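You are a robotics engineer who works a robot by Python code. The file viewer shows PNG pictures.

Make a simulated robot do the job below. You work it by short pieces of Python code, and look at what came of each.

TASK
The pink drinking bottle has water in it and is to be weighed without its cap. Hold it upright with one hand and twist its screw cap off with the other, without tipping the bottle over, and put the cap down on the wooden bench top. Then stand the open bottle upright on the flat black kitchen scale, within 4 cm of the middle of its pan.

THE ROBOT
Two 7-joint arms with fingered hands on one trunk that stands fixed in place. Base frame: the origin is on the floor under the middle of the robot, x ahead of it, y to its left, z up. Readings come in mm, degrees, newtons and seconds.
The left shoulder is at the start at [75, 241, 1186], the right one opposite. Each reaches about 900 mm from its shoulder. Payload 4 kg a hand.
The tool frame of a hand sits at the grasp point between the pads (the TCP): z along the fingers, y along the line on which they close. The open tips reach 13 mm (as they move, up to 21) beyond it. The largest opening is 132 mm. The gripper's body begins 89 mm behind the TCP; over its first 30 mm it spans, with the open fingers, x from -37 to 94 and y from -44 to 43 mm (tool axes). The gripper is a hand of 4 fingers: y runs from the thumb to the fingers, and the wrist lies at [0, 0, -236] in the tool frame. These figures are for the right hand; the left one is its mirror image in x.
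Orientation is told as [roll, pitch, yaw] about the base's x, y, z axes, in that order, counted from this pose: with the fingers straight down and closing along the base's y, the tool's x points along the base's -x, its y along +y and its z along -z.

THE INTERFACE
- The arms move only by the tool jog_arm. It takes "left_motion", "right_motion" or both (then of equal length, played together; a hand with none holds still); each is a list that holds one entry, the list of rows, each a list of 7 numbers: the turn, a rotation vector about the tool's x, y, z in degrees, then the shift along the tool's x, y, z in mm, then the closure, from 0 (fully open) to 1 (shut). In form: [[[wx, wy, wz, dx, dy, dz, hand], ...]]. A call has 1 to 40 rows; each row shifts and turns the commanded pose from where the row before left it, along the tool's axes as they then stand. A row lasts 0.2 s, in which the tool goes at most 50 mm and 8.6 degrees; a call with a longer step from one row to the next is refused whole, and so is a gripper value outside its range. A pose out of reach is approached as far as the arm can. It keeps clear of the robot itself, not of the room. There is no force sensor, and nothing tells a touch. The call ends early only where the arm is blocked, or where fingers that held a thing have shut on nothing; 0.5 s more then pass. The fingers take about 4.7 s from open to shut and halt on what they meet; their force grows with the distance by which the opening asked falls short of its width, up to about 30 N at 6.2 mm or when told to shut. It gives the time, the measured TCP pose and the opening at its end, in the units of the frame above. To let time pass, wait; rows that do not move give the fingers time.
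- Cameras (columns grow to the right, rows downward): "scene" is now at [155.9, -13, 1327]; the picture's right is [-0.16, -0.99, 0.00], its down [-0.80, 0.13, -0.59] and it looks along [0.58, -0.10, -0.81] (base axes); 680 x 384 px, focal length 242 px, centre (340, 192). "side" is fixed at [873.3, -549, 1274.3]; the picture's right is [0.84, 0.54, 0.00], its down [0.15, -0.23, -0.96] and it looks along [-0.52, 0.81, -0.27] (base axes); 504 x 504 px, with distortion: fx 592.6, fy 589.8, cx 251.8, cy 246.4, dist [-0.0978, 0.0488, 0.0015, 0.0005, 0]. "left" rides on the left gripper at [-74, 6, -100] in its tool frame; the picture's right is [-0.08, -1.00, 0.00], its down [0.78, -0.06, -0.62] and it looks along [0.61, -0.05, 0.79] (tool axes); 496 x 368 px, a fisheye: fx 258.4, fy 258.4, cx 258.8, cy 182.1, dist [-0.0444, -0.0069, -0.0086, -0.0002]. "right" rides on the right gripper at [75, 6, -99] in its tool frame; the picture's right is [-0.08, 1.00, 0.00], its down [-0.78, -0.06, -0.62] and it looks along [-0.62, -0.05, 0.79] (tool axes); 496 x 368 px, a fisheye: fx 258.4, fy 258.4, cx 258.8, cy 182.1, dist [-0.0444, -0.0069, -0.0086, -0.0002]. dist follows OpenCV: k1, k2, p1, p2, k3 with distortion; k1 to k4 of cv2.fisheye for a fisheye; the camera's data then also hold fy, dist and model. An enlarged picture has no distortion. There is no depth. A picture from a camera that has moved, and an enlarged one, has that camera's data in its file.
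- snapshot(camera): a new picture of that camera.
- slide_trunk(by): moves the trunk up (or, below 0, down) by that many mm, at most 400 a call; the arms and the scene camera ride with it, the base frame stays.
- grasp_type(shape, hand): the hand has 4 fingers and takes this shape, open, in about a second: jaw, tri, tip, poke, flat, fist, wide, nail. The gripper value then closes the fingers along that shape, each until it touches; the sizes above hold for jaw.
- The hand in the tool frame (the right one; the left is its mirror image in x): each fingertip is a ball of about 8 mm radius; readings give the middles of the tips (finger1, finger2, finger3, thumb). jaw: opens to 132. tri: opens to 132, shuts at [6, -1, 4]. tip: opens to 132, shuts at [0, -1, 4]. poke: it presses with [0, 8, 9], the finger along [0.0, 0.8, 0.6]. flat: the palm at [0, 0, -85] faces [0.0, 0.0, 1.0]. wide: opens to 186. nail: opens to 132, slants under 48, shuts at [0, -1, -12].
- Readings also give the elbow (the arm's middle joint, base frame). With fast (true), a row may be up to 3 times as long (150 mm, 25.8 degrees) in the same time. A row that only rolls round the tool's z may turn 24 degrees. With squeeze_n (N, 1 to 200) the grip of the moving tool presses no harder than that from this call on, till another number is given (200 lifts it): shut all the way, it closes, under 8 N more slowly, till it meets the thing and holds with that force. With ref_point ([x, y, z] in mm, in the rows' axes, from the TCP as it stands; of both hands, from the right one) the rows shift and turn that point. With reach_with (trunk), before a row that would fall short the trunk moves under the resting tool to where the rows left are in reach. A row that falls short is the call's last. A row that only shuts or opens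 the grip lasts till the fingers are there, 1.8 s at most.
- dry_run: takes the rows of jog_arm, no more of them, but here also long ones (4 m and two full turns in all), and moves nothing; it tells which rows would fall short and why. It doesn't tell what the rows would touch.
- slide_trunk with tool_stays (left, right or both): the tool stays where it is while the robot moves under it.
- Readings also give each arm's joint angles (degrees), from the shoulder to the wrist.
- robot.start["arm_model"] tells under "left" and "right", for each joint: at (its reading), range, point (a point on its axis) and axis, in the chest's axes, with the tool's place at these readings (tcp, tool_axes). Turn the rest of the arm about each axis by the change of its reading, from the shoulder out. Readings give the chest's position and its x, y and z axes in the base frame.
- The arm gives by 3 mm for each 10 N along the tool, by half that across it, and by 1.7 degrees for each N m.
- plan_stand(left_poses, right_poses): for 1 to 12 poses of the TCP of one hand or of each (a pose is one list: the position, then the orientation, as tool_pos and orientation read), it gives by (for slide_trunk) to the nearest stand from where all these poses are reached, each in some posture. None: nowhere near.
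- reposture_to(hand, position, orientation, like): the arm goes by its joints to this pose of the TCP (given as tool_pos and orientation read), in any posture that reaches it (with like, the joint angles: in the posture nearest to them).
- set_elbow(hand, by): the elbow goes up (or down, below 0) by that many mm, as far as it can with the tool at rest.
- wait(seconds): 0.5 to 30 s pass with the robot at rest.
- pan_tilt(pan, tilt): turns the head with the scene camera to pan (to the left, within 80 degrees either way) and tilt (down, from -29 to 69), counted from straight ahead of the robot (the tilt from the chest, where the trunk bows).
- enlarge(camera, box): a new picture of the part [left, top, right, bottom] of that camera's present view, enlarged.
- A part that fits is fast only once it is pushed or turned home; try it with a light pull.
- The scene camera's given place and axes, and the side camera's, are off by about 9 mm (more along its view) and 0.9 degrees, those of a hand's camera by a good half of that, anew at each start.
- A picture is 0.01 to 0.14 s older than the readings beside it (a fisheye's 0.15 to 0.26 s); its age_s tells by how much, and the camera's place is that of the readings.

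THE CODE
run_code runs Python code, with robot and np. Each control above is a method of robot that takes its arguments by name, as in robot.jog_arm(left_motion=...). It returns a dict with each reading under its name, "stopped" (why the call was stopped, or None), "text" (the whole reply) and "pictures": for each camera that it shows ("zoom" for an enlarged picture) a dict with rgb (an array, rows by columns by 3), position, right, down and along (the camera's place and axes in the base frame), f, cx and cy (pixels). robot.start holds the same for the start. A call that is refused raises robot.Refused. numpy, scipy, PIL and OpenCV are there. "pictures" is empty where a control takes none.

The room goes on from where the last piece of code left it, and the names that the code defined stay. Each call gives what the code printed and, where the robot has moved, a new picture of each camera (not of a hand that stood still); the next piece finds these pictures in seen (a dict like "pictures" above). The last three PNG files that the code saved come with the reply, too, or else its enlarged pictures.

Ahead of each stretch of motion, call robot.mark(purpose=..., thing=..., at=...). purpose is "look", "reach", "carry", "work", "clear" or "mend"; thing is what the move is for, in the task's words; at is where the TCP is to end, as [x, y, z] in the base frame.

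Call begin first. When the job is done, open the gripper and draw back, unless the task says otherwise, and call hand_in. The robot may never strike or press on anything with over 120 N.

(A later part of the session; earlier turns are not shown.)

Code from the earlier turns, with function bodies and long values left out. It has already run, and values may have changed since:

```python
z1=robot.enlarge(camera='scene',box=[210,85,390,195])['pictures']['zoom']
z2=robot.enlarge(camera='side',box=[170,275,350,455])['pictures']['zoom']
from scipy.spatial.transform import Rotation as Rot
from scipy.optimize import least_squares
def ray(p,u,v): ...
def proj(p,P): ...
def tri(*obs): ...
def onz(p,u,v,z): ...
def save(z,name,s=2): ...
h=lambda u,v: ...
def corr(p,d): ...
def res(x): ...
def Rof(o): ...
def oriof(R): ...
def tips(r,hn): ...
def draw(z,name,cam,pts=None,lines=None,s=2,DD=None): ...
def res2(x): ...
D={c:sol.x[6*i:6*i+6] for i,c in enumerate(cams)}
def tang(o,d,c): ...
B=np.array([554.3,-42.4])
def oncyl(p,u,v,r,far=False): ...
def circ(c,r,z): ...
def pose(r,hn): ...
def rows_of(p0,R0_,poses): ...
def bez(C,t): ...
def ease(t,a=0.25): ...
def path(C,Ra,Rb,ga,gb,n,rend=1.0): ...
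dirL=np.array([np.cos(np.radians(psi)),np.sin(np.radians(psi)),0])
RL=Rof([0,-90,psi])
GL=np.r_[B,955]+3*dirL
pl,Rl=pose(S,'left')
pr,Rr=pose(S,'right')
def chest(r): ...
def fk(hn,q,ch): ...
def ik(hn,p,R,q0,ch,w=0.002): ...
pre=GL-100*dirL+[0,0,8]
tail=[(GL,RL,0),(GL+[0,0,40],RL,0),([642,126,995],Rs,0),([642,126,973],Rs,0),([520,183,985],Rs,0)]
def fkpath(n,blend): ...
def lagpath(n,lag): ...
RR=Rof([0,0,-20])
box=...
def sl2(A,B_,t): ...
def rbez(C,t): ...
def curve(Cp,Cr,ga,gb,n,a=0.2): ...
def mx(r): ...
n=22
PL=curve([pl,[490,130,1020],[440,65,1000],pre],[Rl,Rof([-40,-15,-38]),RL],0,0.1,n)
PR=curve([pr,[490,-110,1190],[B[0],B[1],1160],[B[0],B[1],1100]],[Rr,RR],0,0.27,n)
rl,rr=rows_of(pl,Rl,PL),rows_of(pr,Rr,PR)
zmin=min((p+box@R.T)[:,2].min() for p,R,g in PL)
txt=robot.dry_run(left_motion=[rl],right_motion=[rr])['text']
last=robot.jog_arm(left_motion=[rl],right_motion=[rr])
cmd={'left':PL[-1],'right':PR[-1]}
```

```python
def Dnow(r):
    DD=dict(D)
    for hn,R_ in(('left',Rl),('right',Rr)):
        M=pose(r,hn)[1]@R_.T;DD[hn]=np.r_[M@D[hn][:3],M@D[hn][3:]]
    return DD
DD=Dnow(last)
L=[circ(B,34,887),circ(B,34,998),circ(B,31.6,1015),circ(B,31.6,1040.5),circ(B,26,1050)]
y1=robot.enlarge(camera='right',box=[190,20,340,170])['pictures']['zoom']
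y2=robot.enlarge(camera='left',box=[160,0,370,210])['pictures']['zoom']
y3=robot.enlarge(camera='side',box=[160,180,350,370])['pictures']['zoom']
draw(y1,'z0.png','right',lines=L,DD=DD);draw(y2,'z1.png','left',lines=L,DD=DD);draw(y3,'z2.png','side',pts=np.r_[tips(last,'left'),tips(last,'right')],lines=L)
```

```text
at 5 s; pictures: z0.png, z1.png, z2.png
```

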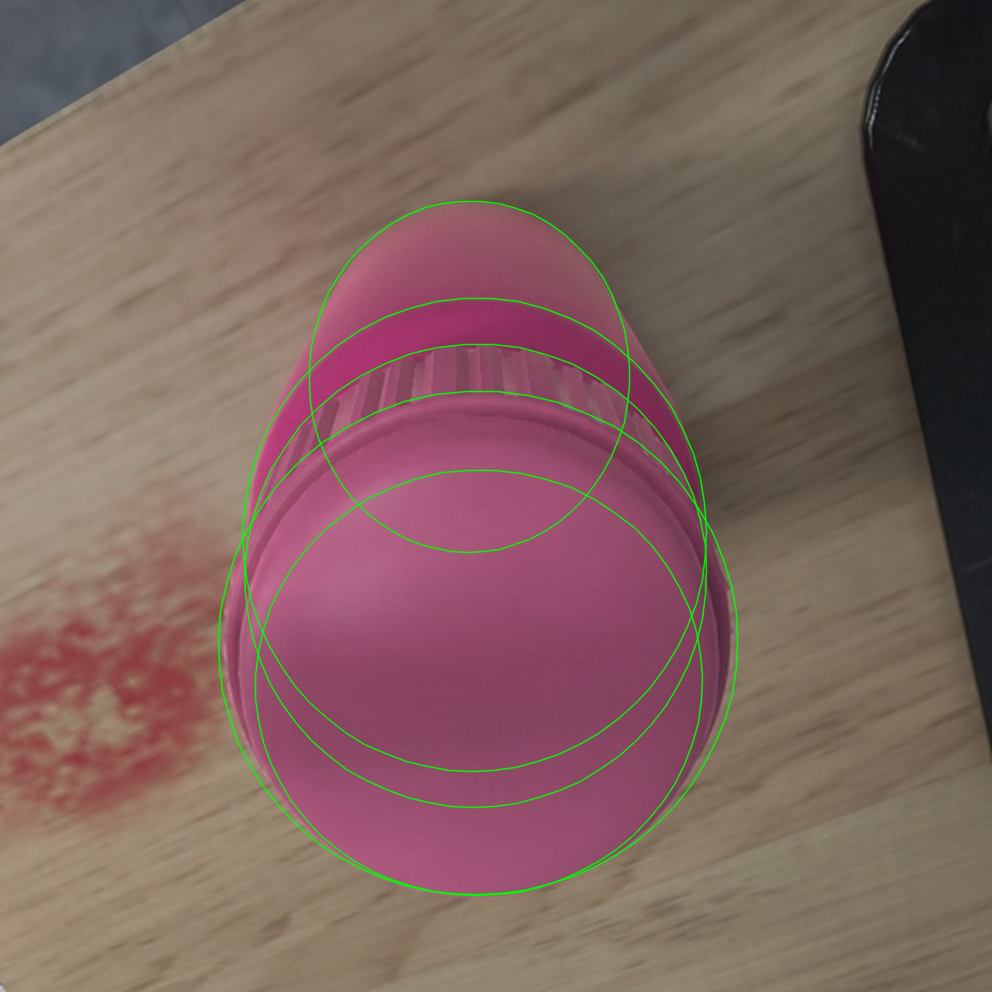

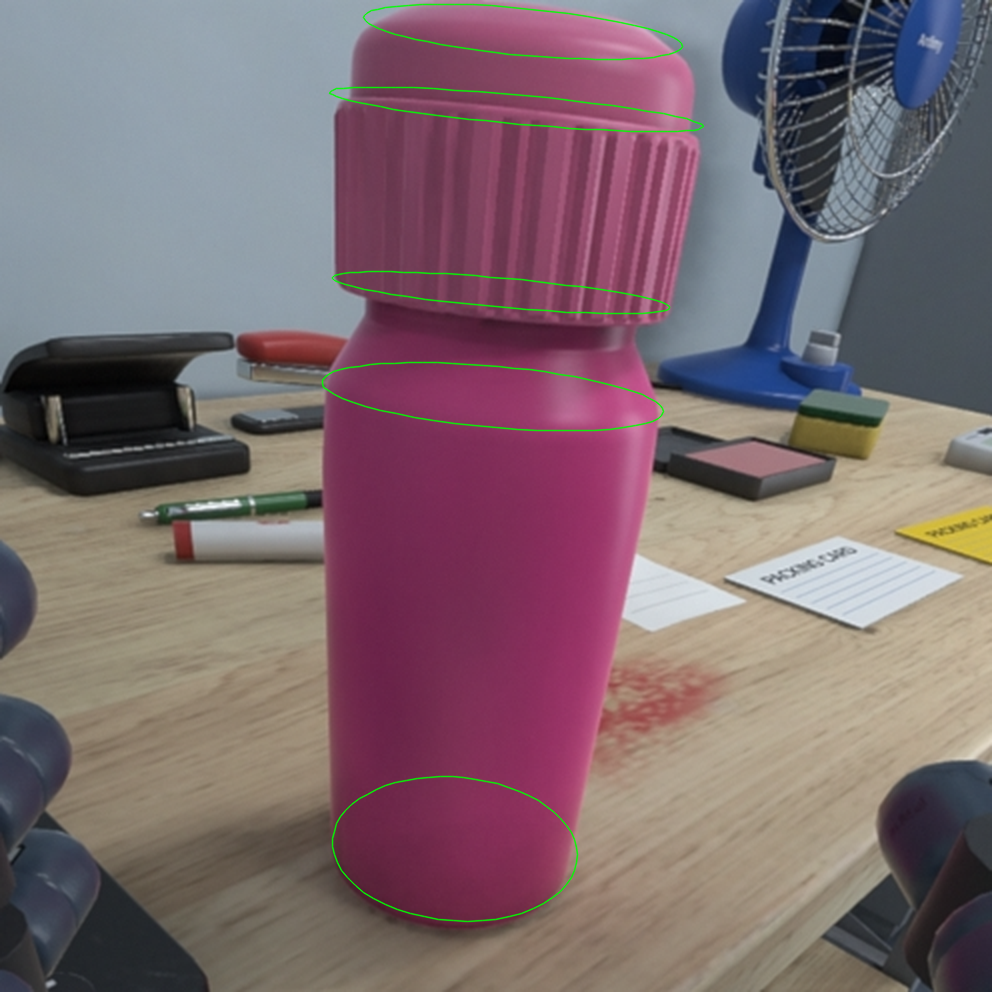

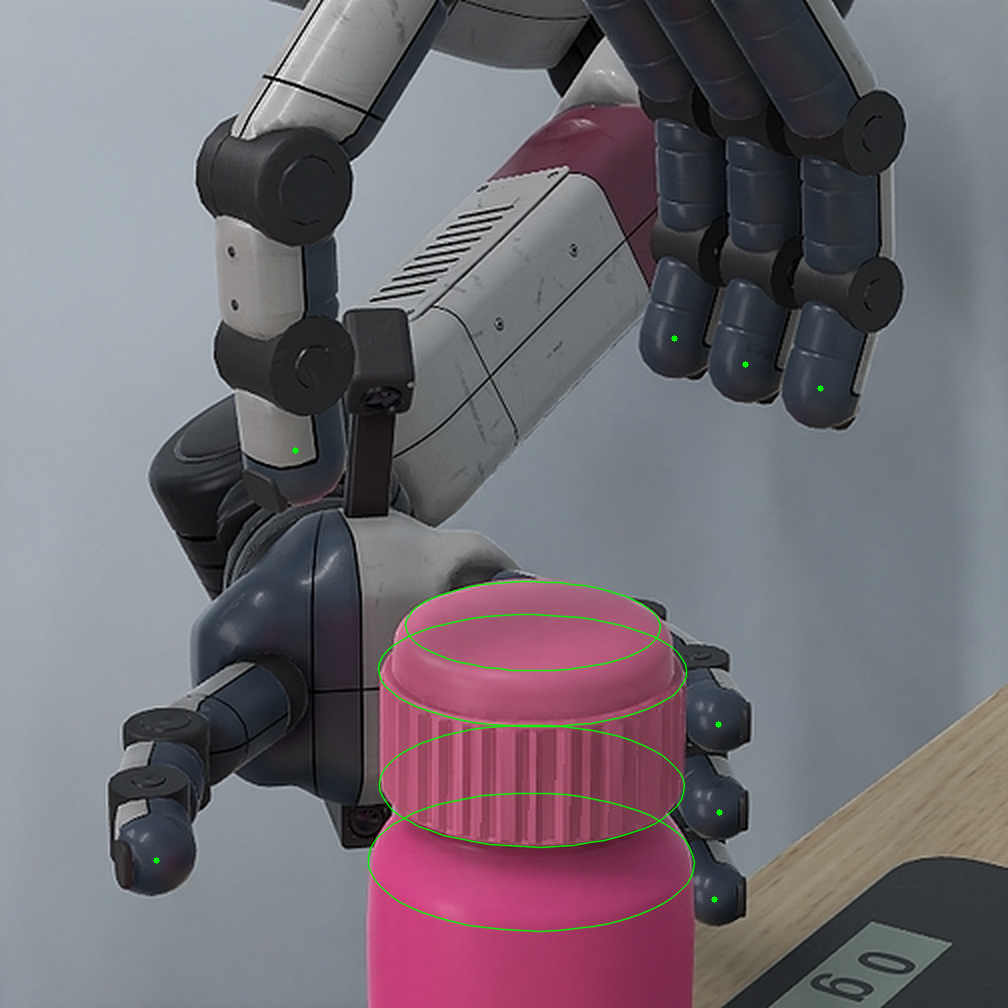

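```python
def go(hn,P,**kw):
    global last
    r=rows_of(cmd[hn][0],cmd[hn][1],P)
    last=robot.jog_arm(**{hn+'_motion':[r]},**kw)
    cmd[hn]=(np.array(P[-1][0],float),P[-1][1],P[-1][2])
    print('stopped',last['stopped'])
    return last
GL=np.r_[B,954]+6*dirL
P=curve([pre,pre+50*dirL-[0,0,9],GL],[RL,RL],0.1,0.25,7)
P+=[(GL,RL,1.0)]
robot.mark(purpose='reach',thing='pink drinking bottle',at=[float(x) for x in GL])
print(go('left',P)['text'])
```

```text
stopped None
t: 9.0
left_tool_pos: [557.5, -49.2, 956.5]
left_orientation: [96.0, -89.7, -141.0]
left_gripper_width: 55.5
left_shape: jaw
left_fingertips: [[-22.6, 36.5, 4.7], [-0.9, 35.1, 5.1], [22.8, 34.9, 5.1], [-0.5, -37.8, 1.9]]
left_joint angles: [75.8, 34.4, 70.5, 114.3, -49.0, 46.4, 27.5]
left_elbow: [355.0, 410.3, 1076.7]
right_tool_pos: [555.0, -43.4, 1101.4]
right_orientation: [0.1, 0.1, -19.9]
right_gripper_width: 96.1
right_shape: jaw
right_fingertips: [[23.0, 56.3, 4.5], [-0.2, 56.0, 5.0], [-23.5, 55.8, 4.8], [0.4, -57.4, 3.0]]
right_joint angles: [139.9, 7.1, 48.0, 81.4, 141.9, 72.1, 158.1]
right_elbow: [336.3, -257.6, 1411.1]
left joints allow a turn about the tool's z of: [250.0, -270.0]
trunk travel left (down, up): [-200.0, 151.0]
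chest position: [55.0, -0.3, 1187.9]
chest axes: [[0.9951, 0.0, -0.0988], [0.0, 1.0, 0.0001], [0.0988, -0.0001, 0.9951]]
head pan, tilt: [-9.3, 53.8]
at 9 s; pictures: scene, left, side
```

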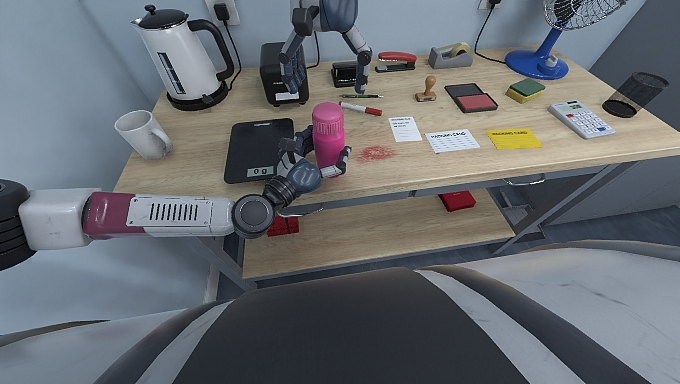

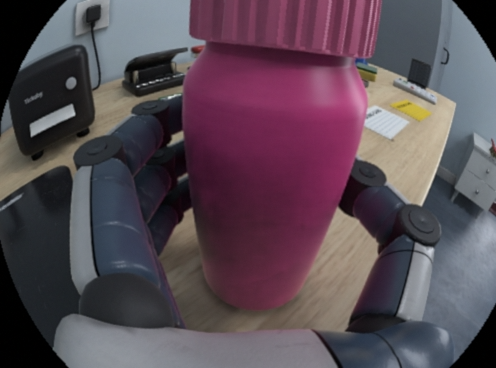

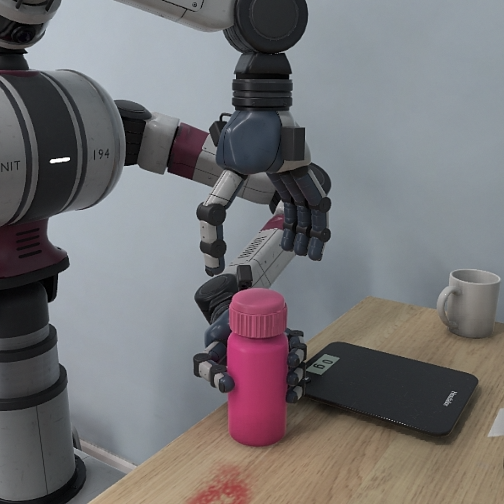

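```python
DD=Dnow(last)
y1=robot.enlarge(camera='right',box=[180,10,340,170])['pictures']['zoom']
y2=robot.enlarge(camera='scene',box=[260,95,400,190])['pictures']['zoom']
y3=robot.enlarge(camera='side',box=[170,275,350,455])['pictures']['zoom']
draw(y1,'z0.png','right',lines=L,DD=DD);draw(y2,'z1.png','scene',lines=L,DD=DD);draw(y3,'z2.png','side',pts=np.r_[tips(last,'left'),tips(last,'right')],lines=L)
```

```text
at 9 s; pictures: z0.png, z1.png, z2.png
```

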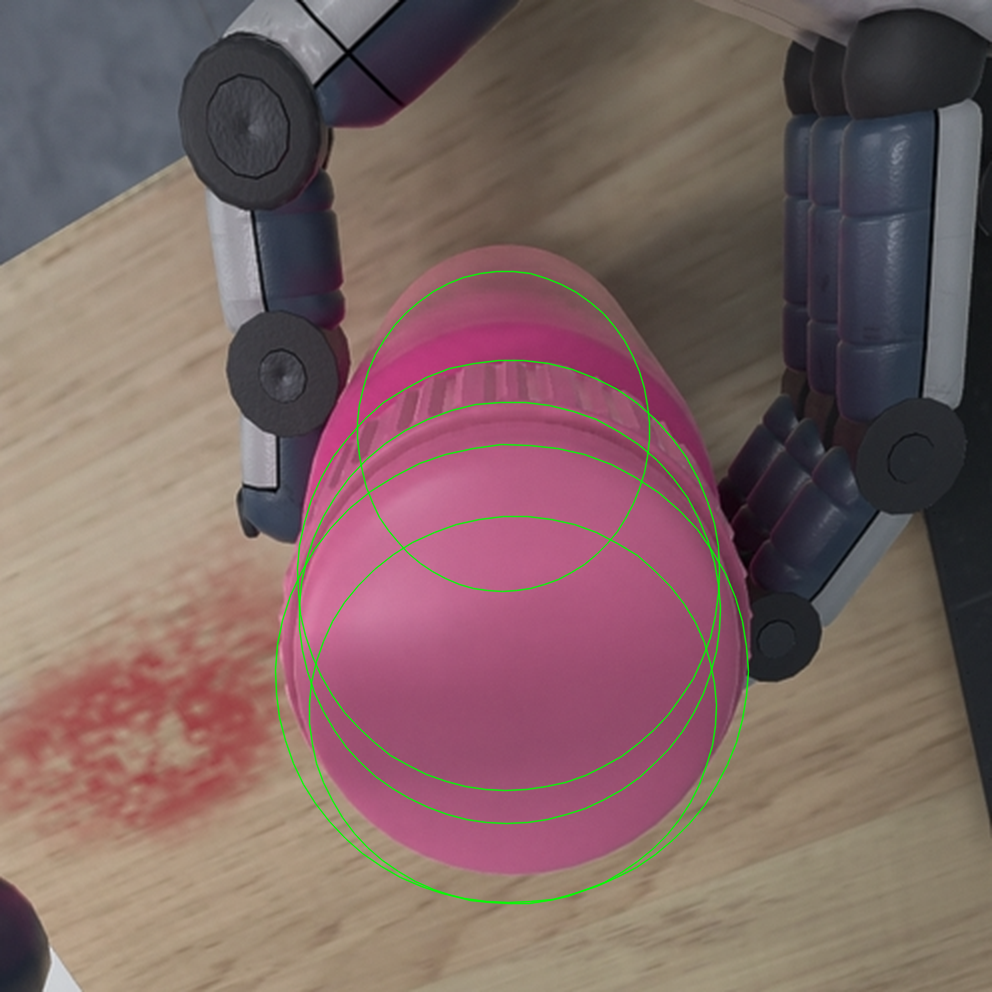

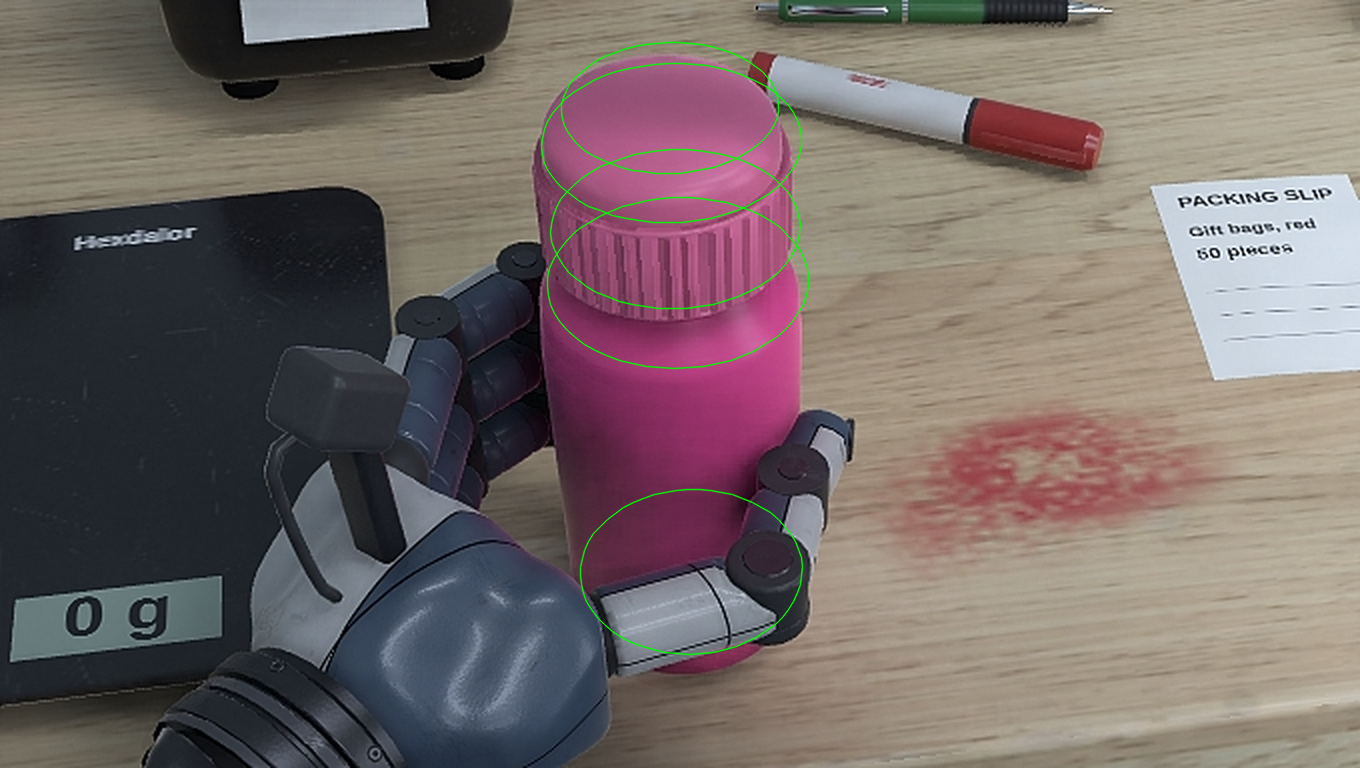

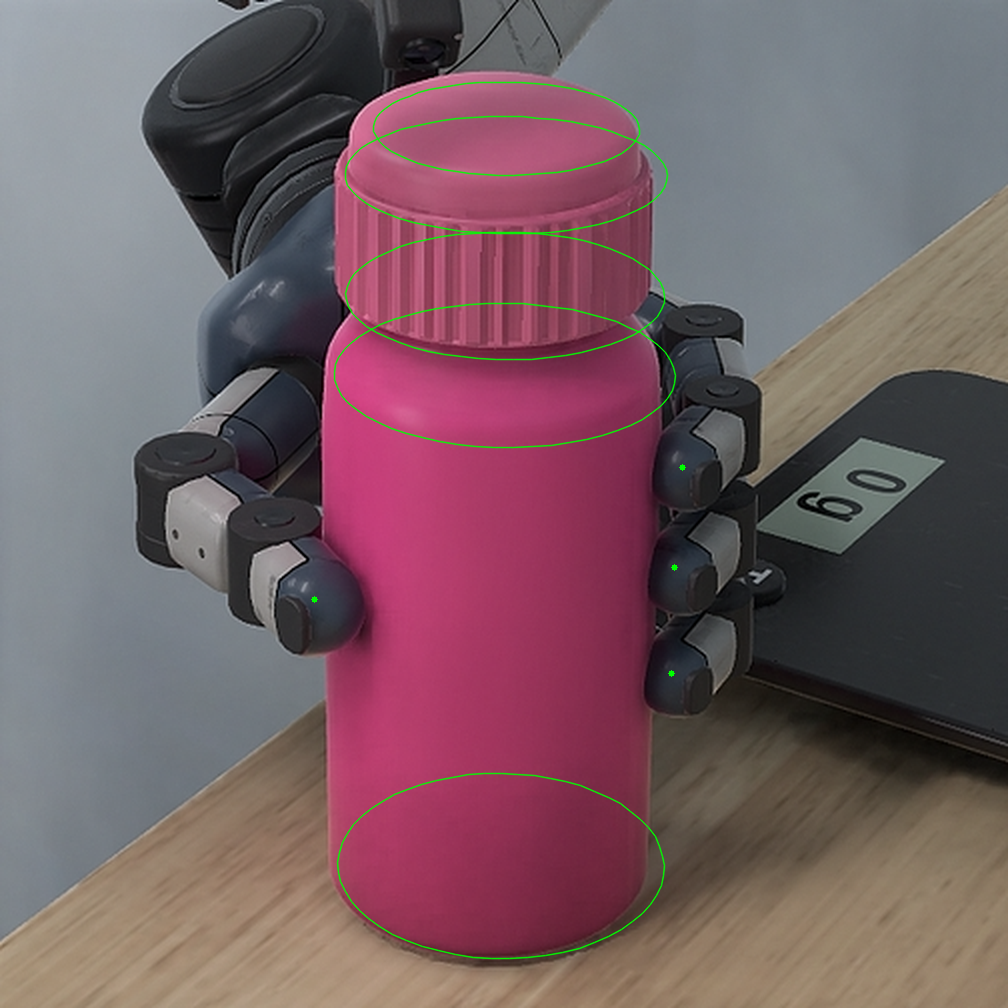

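```python
cap=[('side',y3,*h(335,230)),('side',y3,*h(653,230)),('scene',y2,*h(533,165)),('scene',y2,*h(794,180)),('right',y1,*h(281,635)),('right',y1,*h(752,635))]
f=lambda x:[tang(*ray(corr(p,DD[c]),u,v),x[:2])-x[2] for c,p,u,v in cap]
s=least_squares(f,[555,-45,35]);print(s.x,np.array(f(s.x)))
B2=s.x[:2]
assert np.linalg.norm(B2-[549.8,-40.2])<2
GR=np.r_[B2+[-0.5,0.7],1031.5]
robot.mark(purpose='reach',thing='screw cap',at=[float(x) for x in GR])
P=curve([cmd['right'][0],np.r_[GR[:2],1080],GR],[RR,RR],0.27,0.33,6)+[(GR,RR,1.0)]
print(go('right',P)['text'])
y3=robot.enlarge(camera='side',box=[170,235,350,455])['pictures']['zoom'];save(y3,'z0.png')
```

```text
[551.5  -40.87  30.93] [ 1.23 -0.17  1.58  0.09 -1.23 -1.49]
stopped None
t: 13.1
left_tool_pos: [557.7, -48.7, 956.6]
left_orientation: [98.2, -89.9, -143.2]
left_gripper_width: 55.5
left_shape: jaw
left_fingertips: [[-22.6, 36.5, 4.7], [-0.9, 35.1, 5.1], [22.8, 34.9, 5.1], [-0.5, -37.8, 1.9]]
left_joint angles: [75.8, 34.4, 70.5, 114.3, -49.0, 46.4, 27.5]
left_elbow: [355.0, 411.2, 1073.7]
right_tool_pos: [550.4, -41.0, 1032.1]
right_orientation: [0.1, 0.1, -19.9]
right_gripper_width: 49.3
right_shape: jaw
right_fingertips: [[23.2, 28.7, 4.2], [0.4, 35.8, 5.1], [-23.1, 28.0, 4.3], [0.1, -36.6, 2.3]]
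right_joint angles: [135.7, 6.2, 45.1, 86.5, 138.7, 63.1, 161.1]
right_elbow: [349.7, -255.2, 1391.0]
right joints allow a turn about the tool's z of: [20.0, -350.0]
trunk travel left (down, up): [-200.0, 151.0]
chest position: [55.1, -0.2, 1187.9]
chest axes: [[0.9951, 0.0, -0.0989], [0.0, 1.0, 0.0], [0.0989, 0.0, 0.9951]]
head pan, tilt: [-9.3, 53.8]
at 13 s; pictures: scene, right, side, z0.png
```

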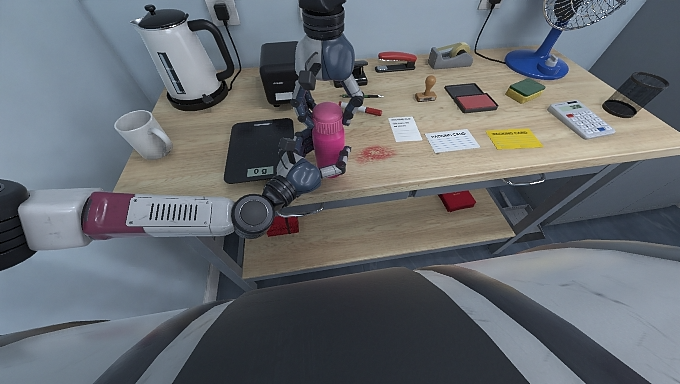

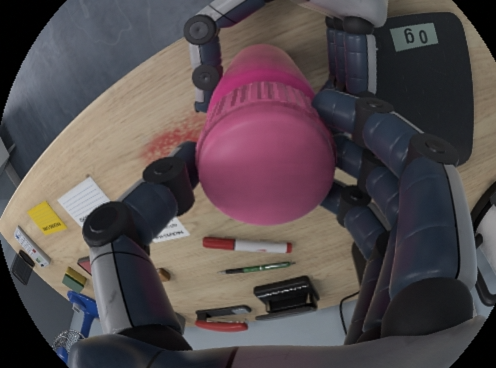

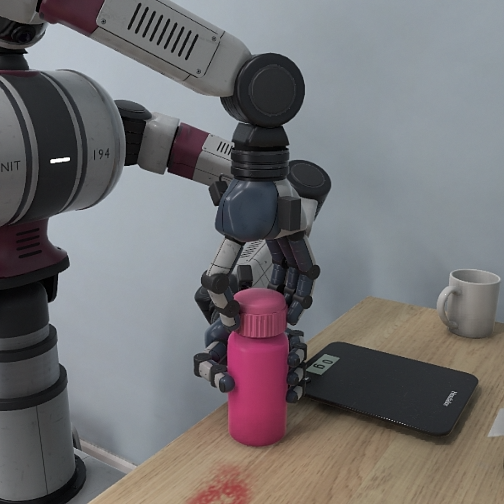

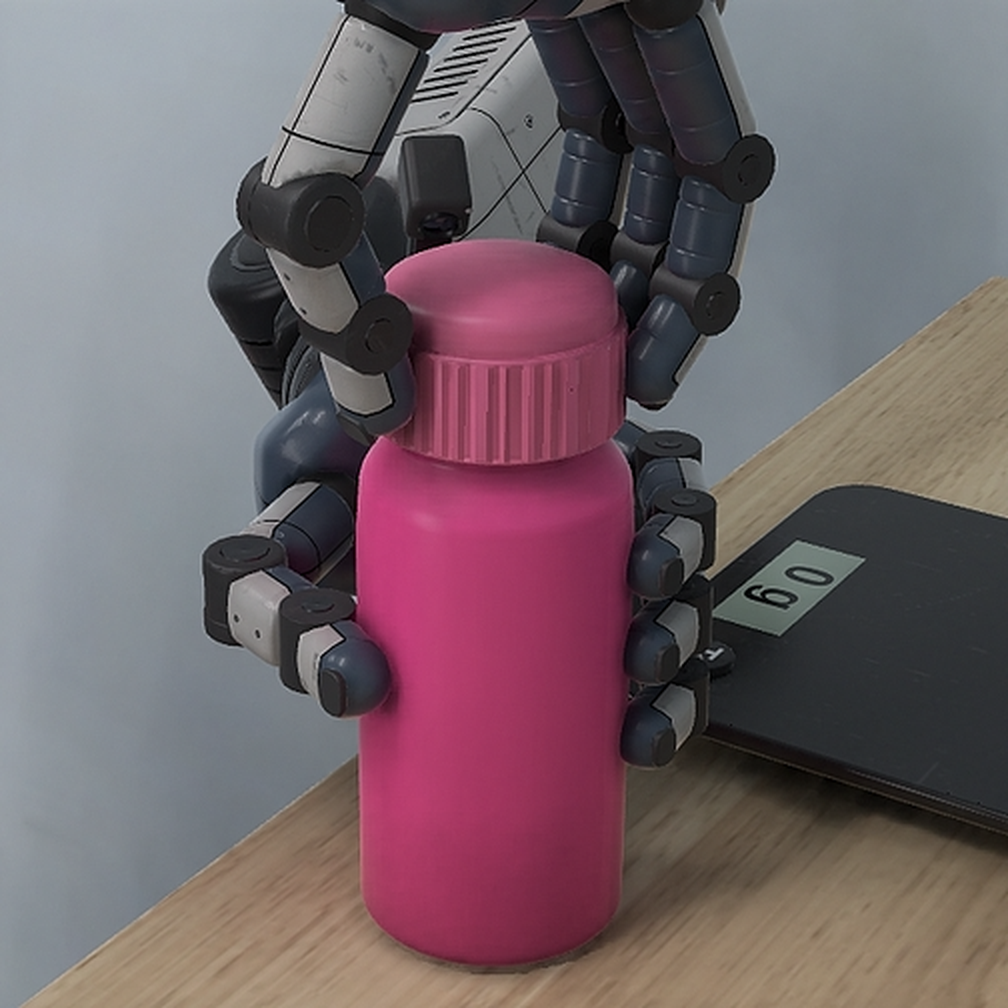

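```python
g0=robot.enlarge(camera='left',box=[170,0,390,170])['pictures']['zoom'];save(g0,'z0.png')
c0=robot.enlarge(camera='right',box=[180,40,350,230])['pictures']['zoom']
robot.mark(purpose='work',thing='screw cap',at=[float(x) for x in GR+[0,0,1]])
ang=np.cumsum([3,6,9,12,15,18,18,18,14,7])
P=[(GR+[0,0,3.0*a/360],Rof([0,0,-20+a]),1.0) for a in ang]
print(go('right',P)['text'])
g1=robot.enlarge(camera='left',box=[170,0,390,170])['pictures']['zoom'];save(g1,'z1.png')
y4=robot.enlarge(camera='side',box=[170,235,350,455])['pictures']['zoom'];save(y4,'z2.png')
```

```text
stopped None
t: 15.5
left_tool_pos: [561.1, -52.6, 953.2]
left_orientation: [58.8, -88.7, -103.5]
left_gripper_width: 30.6
left_shape: jaw
left_fingertips: [[-23.1, 17.8, 3.3], [0.0, 15.1, 1.2], [23.1, 14.2, 2.6], [0.7, -20.3, 0.1]]
left_joint angles: [76.4, 33.3, 70.3, 113.6, -47.4, 46.5, 26.0]
left_elbow: [357.2, 405.2, 1076.1]
right_tool_pos: [547.7, -32.6, 1036.3]
right_orientation: [1.1, -1.9, 100.0]
right_gripper_width: 49.9
right_shape: jaw
right_fingertips: [[23.5, 32.9, 6.8], [0.0, 40.5, 5.3], [-23.2, 30.0, 4.3], [-0.3, -33.1, 3.2]]
right_joint angles: [123.1, 14.8, 65.4, 85.8, 120.5, 76.0, 51.3]
right_elbow: [381.9, -301.6, 1333.4]
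right joints allow a turn about the tool's z of: [140.0, -230.0]
trunk travel left (down, up): [-200.0, 151.0]
chest position: [55.0, -0.4, 1187.9]
chest axes: [[0.9951, 0.0, -0.0987], [0.0, 1.0, 0.0002], [0.0987, -0.0002, 0.9951]]
head pan, tilt: [-9.3, 53.8]
at 15 s; pictures: scene, right, left, side, z0.png, z1.png, z2.png
```

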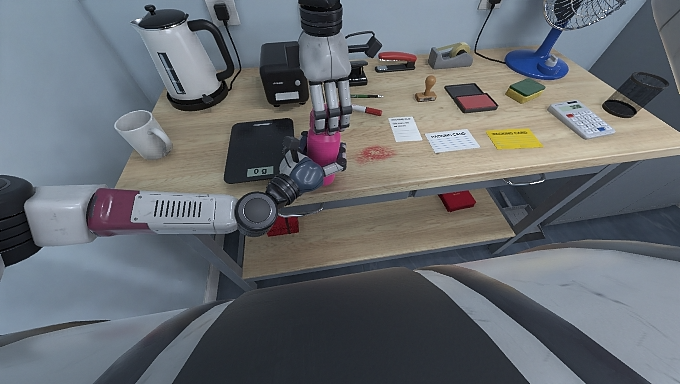

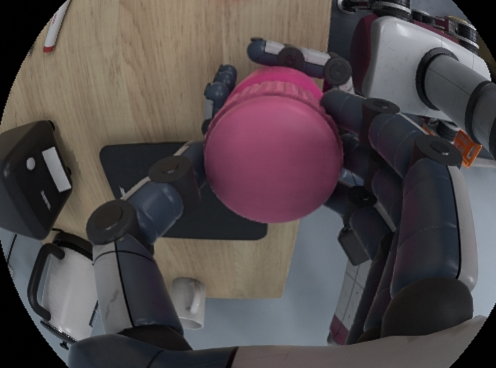

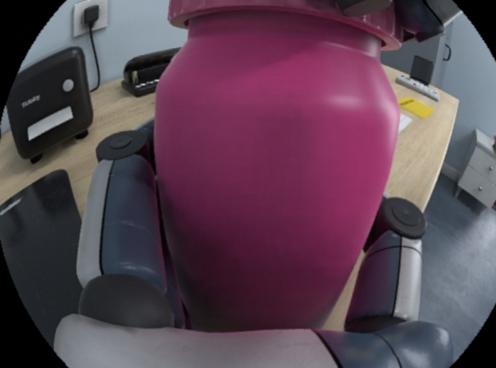

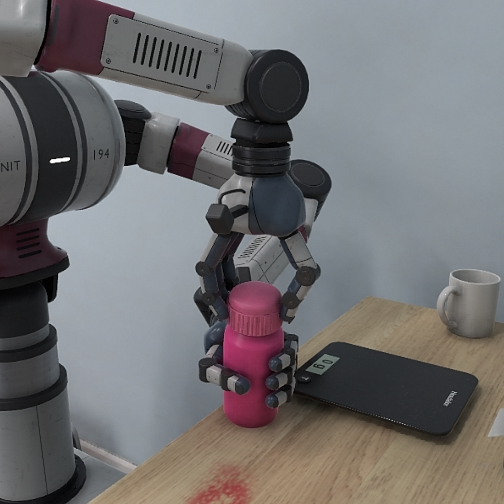

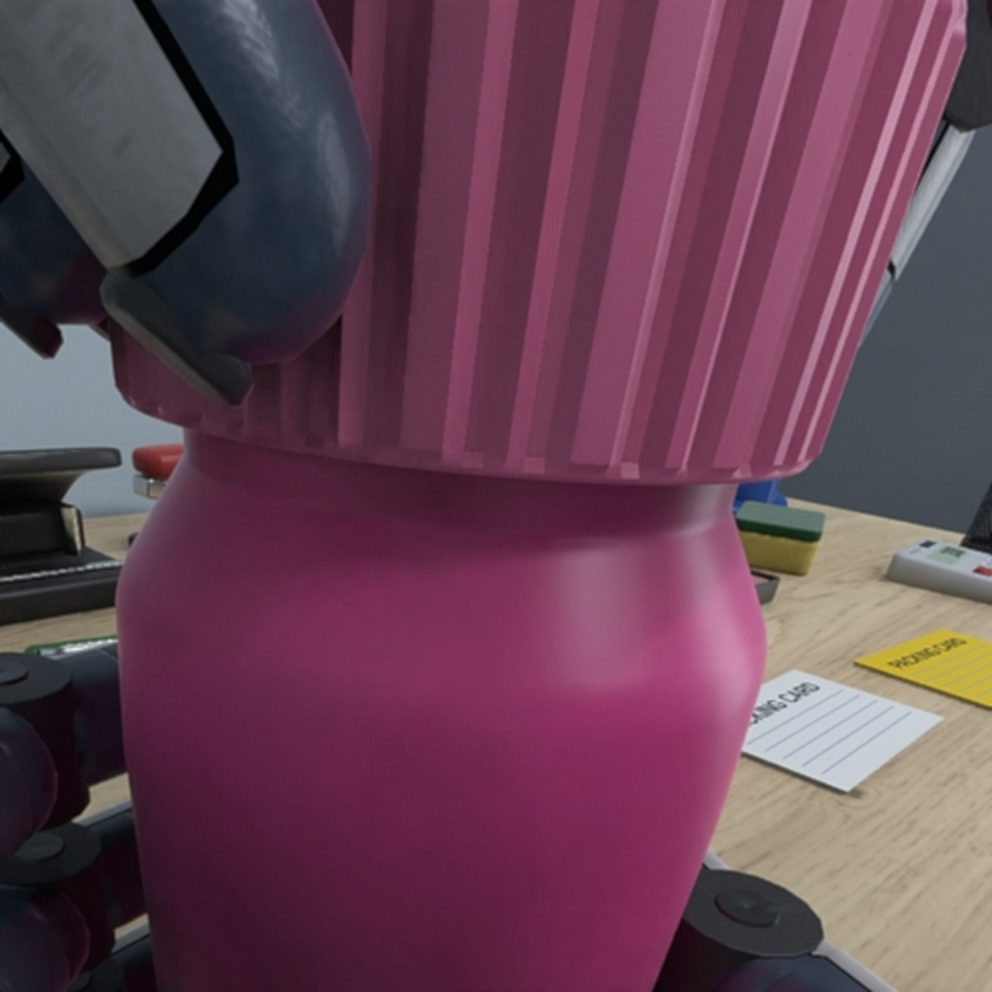

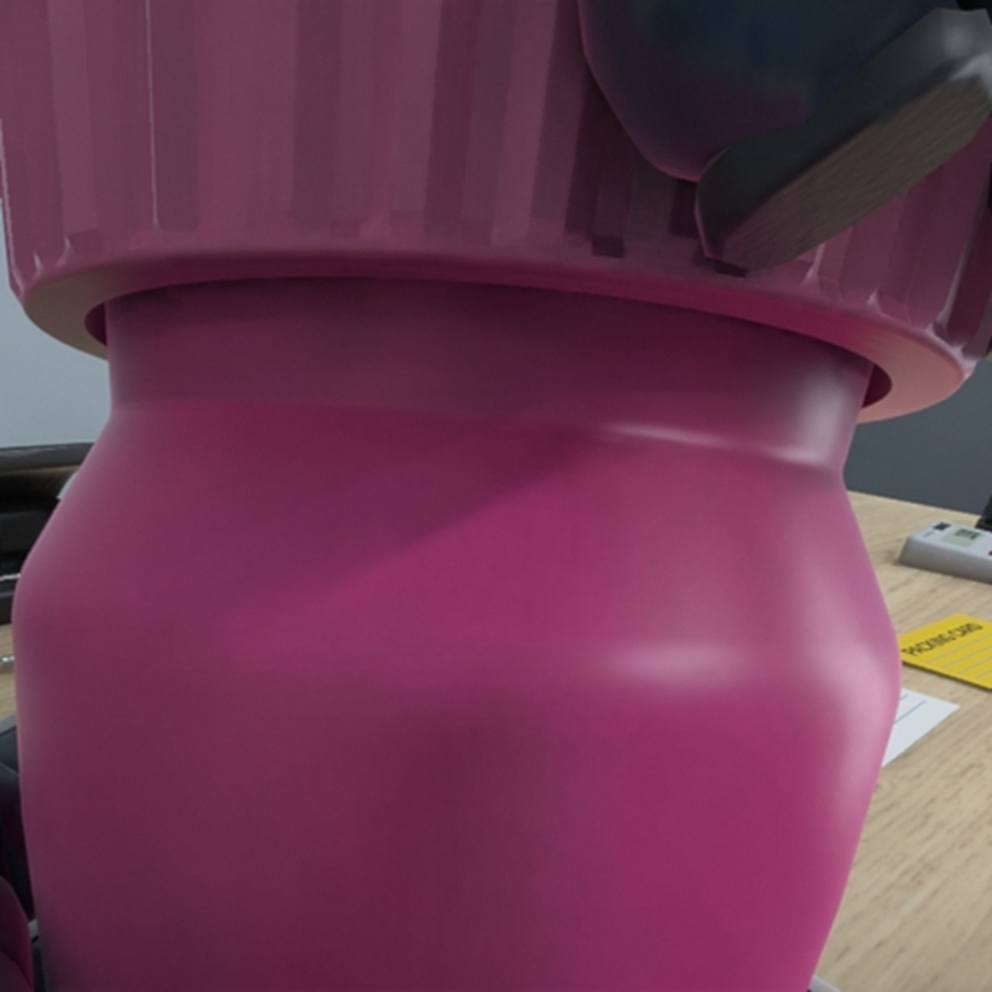

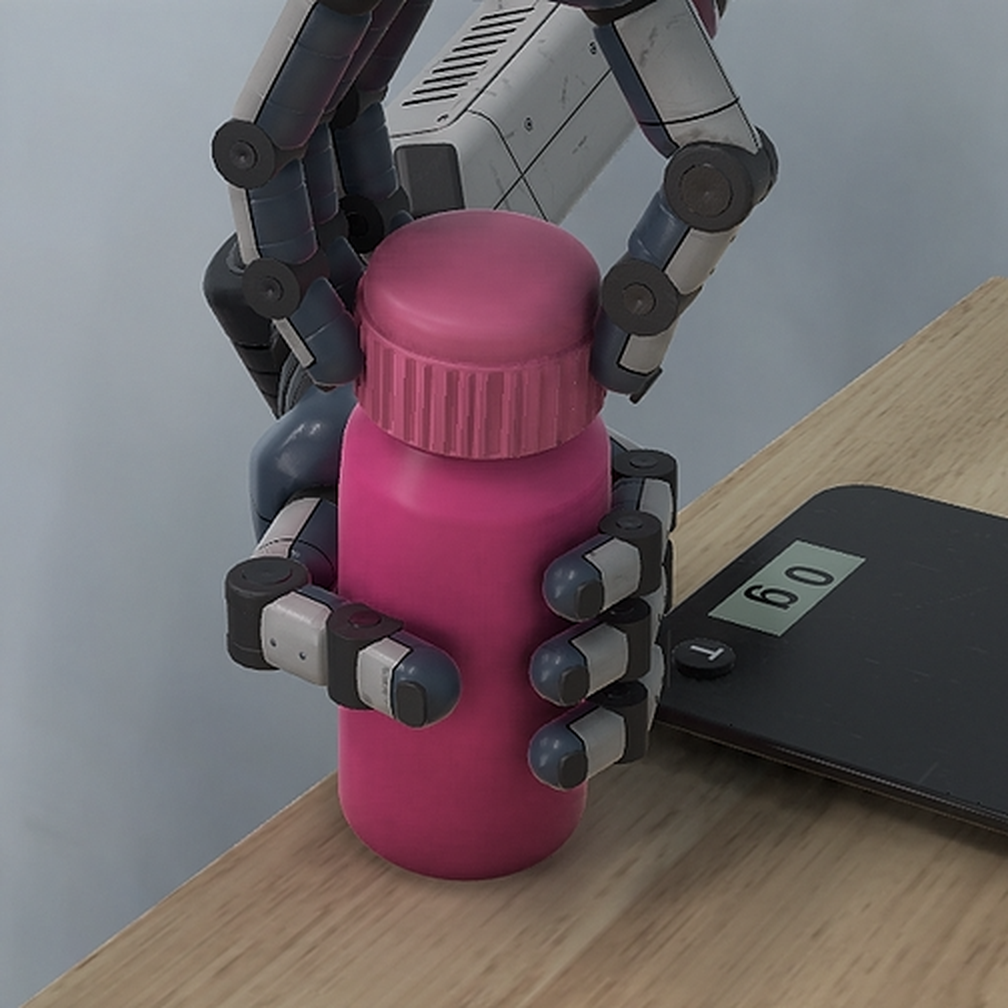

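```python
DD=Dnow(last)
y1=robot.enlarge(camera='right',box=[170,20,380,240])['pictures']['zoom']
y2=robot.enlarge(camera='scene',box=[250,95,400,200])['pictures']['zoom']
y5=robot.snapshot(camera='left')['pictures']['left']
save(y1,'z0.png');save(y2,'z1.png');save(y5,'z2.png')
```

```text
at 15 s; pictures: z0.png, z1.png, z2.png
```

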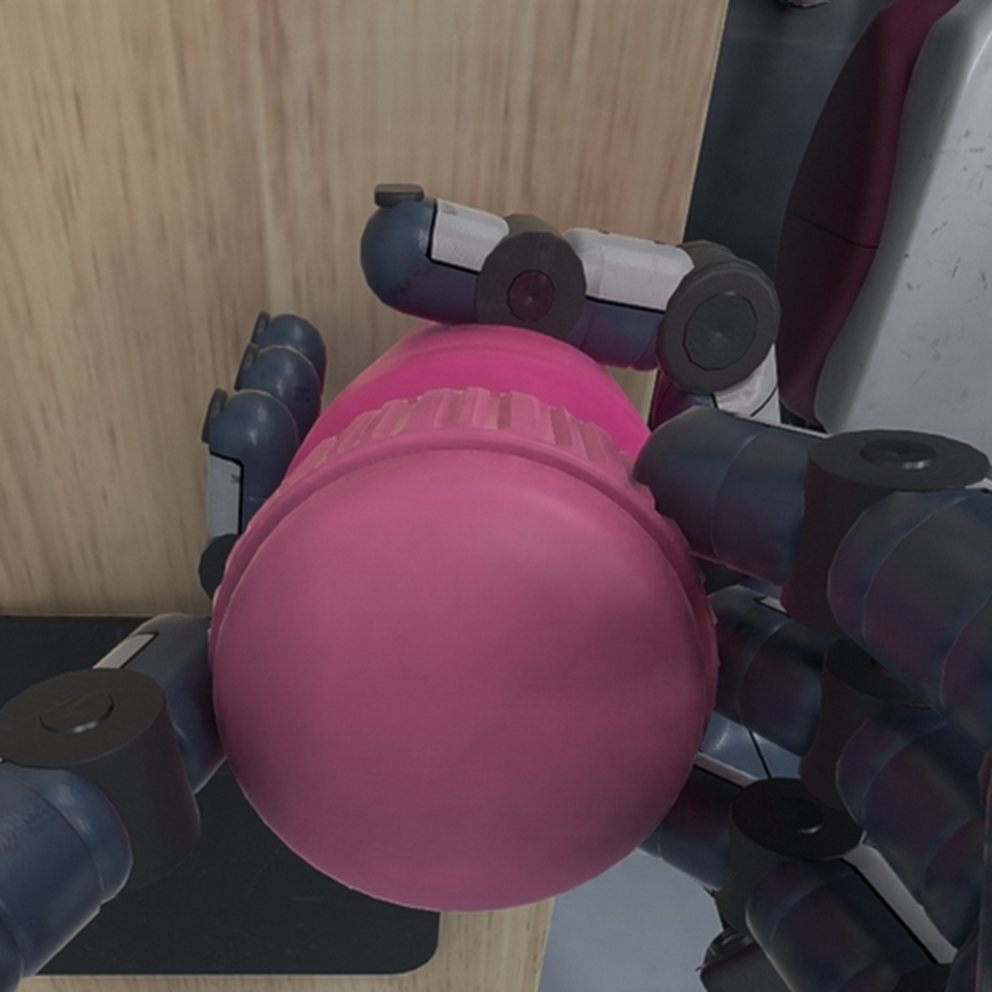

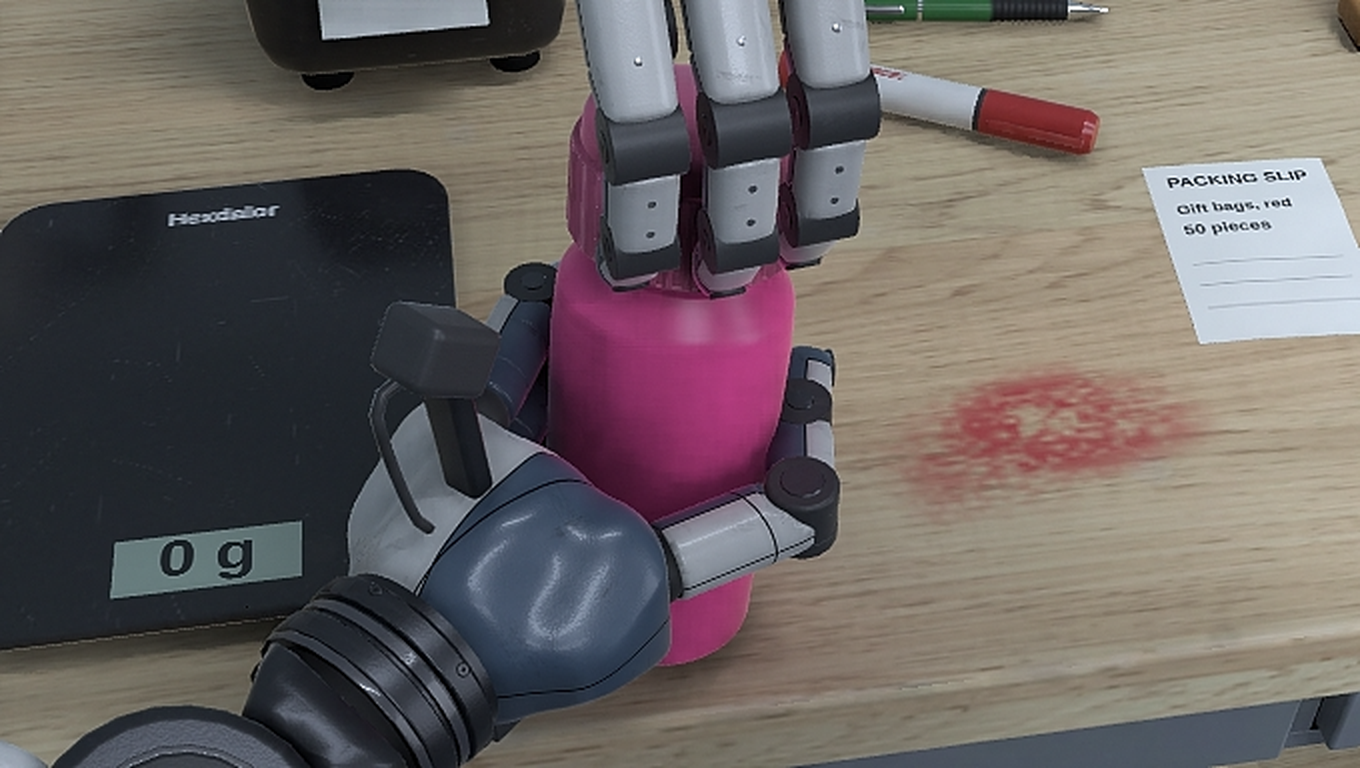

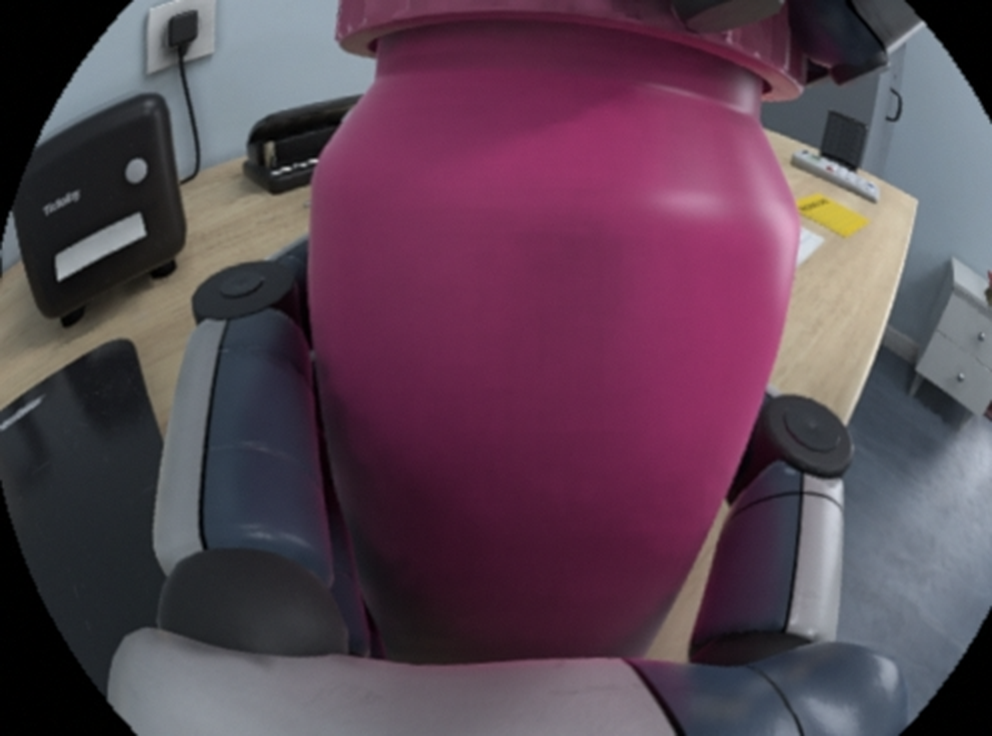

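```python
def rbox(r,hh,R,h0,h1,c):
    dx=r-(R-c);dz=np.abs(hh-(h0+h1)/2)-((h1-h0)/2-c)
    return np.hypot(np.maximum(dx,0),np.maximum(dz,0))+np.minimum(np.maximum(dx,dz),0)-c
def sdf(r,hh,part):
    if part=='b':return rbox(r,hh,33.8,0,121,6)
    return np.minimum(rbox(r,hh,31.3,133,159,1),rbox(r,hh,29.3,140,169.3,5))
def axis_of(x): a=np.array([x[3],x[4],100.]);return a/np.linalg.norm(a)
def silres(x,O,DD):
    a=axis_of(x);out=[]
    for c,p,part,u,v in O:
        o,d=ray(corr(p,DD[c]),*h(u,v));t0=(x[:3]+85*a-o)@d
        Q=o+np.arange(max(5,t0-130),t0+130,0.25)[:,None]*d-x[:3]
        hh=Q@a;r=np.linalg.norm(Q-hh[:,None]*a,axis=1)
        out.append(sdf(r,hh-(x[5] if part=='c' and len(x)>5 else 0),part).min())
    return np.array(out)
def fit(O,DD,x0):
    s=least_squares(silres,x0,args=(O,DD),diff_step=None,x_scale=1.0)
    a=axis_of(s.x);print('base',s.x[:3],'axis',a.round(3),'tilt',np.degrees(np.arccos(a[2])).round(1),'cap grip',s.x[:3]+150*a,'extra',s.x[5:],'\nres',s.fun);return s.x
O0=[('side',z2,'b',u,v) for u,v in[(333,450),(676,450),(341,850),(661,850),(503,972)]]+[('side',z2,'c',u,v) for u,v in[(346,240),(666,240),(505,79)]]+[('scene',z1,'b',2*u,2*v) for u,v in[(391,200),(400,270),(500,190),(497,270),(448,320)]]+[('scene',z1,'c',2*u,2*v) for u,v in[(387,115),(497,115),(441,54)]]
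fit(O0,D,[554,-42,881,0,0])
O=[('side',y4,'b',u,v) for u,v in[(341,460),(340,780),(611,470),(587,800),(463,879)]]+[('side',y4,'c',u,v) for u,v in[(485,210),(358,305),(604,405)]]
O+=[('scene',y2,'b',u,v) for u,v in[(552,320),(549,420),(794,320),(750,595),(675,665)]]+[('scene',y2,'c',568,170)]
O+=[('left',y5,'b',u,v) for u,v in[(309,280),(328,460),(370,620),(783,340),(730,480),(660,630)]]
O+=[('right',y1,'c',u,v) for u,v in[(210,640),(718,660),(470,911),(290,850),(640,848),(470,389)]]+[('right',y1,'b',u,v) for u,v in[(350,385),(620,393)]]
xb=fit(O,DD,[530,-20,885,5,-5])
p_,R_=pose(last,'left');a=axis_of(xb)
c=xb[:3]+a*(p_[2]-xb[2])/a[2];print('in left tool',R_.T@(c-p_),R_.T@a)
p_,R_=pose(last,'right');print('in right tool',R_.T@(xb[:3]+146*a-p_),R_.T@a)
```

```text
base [553.9  -41.84 880.79] axis [ 0. -0.  1.] tilt 0.2 cap grip [ 554.29  -42.31 1030.79] extra [] 
res [ 0.52  0.76 -0.54 -0.37  0.26  0.16  0.32  0.58  0.72 -0.14  0.7   0.06  0.21  0.16  0.34 -0.24]
base [522.28 -10.53 885.92] axis [ 0.14 -0.16  0.98] tilt 12.5 cap grip [ 543.39  -35.16 1032.37] extra [] 
res [ 0.54 -0.25 -0.41 -0.49 -0.57  0.86 -0.59 -0.65  0.37 -0.26  0.28  0.37  1.04  0.68  1.25  1.48 -0.03  0.59 -0.51 -1.3  -0.04  0.19 -0.54 -0.18
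  0.06  0.51  1.63  1.04]
in left tool [  0.52   1.37 -42.33] [-0.98  0.    0.2 ]
in right tool [1.29 4.98 7.9 ] [ 0.15 -0.09 -0.98]
at 15 s; pictures: none, as the robot has not moved
```

```python
def go2(PL,PR,**kw):
    global last
    last=robot.jog_arm(left_motion=[rows_of(cmd['left'][0],cmd['left'][1],PL)],right_motion=[rows_of(cmd['right'][0],cmd['right'][1],PR)],**kw)
    cmd['left'],cmd['right']=PL[-1],PR[-1];print('stopped',last['stopped']);return last
GL2=GL+20*dirL-[0,0,6]
GR2=np.array([543.3,-31.0,1034.5])
robot.mark(purpose='mend',thing='pink drinking bottle',at=[float(x) for x in GL2])
Rc=cmd['right'][1]
print(go2(curve([GL,GL+14*dirL,GL2],[RL,RL],1,1,7),curve([cmd['right'][0],GR2],[Rc,Rc],1,1,7))['text'])
DD=Dnow(last)
y1=robot.enlarge(camera='right',box=[170,20,380,240])['pictures']['zoom']
y2=robot.enlarge(camera='scene',box=[250,95,400,200])['pictures']['zoom']
y4=robot.enlarge(camera='side',box=[170,235,350,455])['pictures']['zoom']
y5=robot.snapshot(camera='left')['pictures']['left']
save(y1,'z0.png');save(y2,'z1.png');save(y4,'z2.png')
```

```text
stopped None
t: 17.3
left_tool_pos: [570.8, -61.5, 950.5]
left_orientation: [85.2, -89.9, -130.4]
left_gripper_width: 27.1
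left_shape: jaw
left_fingertips: [[-22.7, 12.4, 1.9], [0.0, 10.8, 1.2], [23.4, 10.5, 0.9], [0.6, -18.9, -0.1]]
left_joint angles: [75.8, 31.6, 70.9, 110.6, -48.7, 45.6, 28.5]
left_elbow: [361.4, 397.5, 1072.8]
right_tool_pos: [543.8, -30.1, 1035.8]
right_orientation: [-0.5, -0.3, 100.2]
right_gripper_width: 49.1
right_shape: jaw
right_fingertips: [[22.8, 32.5, 6.0], [-0.2, 37.9, 5.6], [-22.9, 28.4, 4.9], [0.3, -34.1, 2.7]]
right_joint angles: [124.0, 14.2, 64.9, 87.5, 119.0, 75.1, 53.3]
right_elbow: [382.1, -297.6, 1336.6]
left joints allow a turn about the tool's z of: [240.0, -280.0]
right joints allow a turn about the tool's z of: [140.0, -230.0]
trunk travel left (down, up): [-200.0, 151.0]
chest position: [54.4, 0.1, 1188.0]
chest axes: [[0.9952, 0.0, -0.0982], [0.0, 1.0, -0.0003], [0.0982, 0.0003, 0.9952]]
head pan, tilt: [-9.3, 53.8]
at 17 s; pictures: scene, left, side, z0.png, z1.png, z2.png
```

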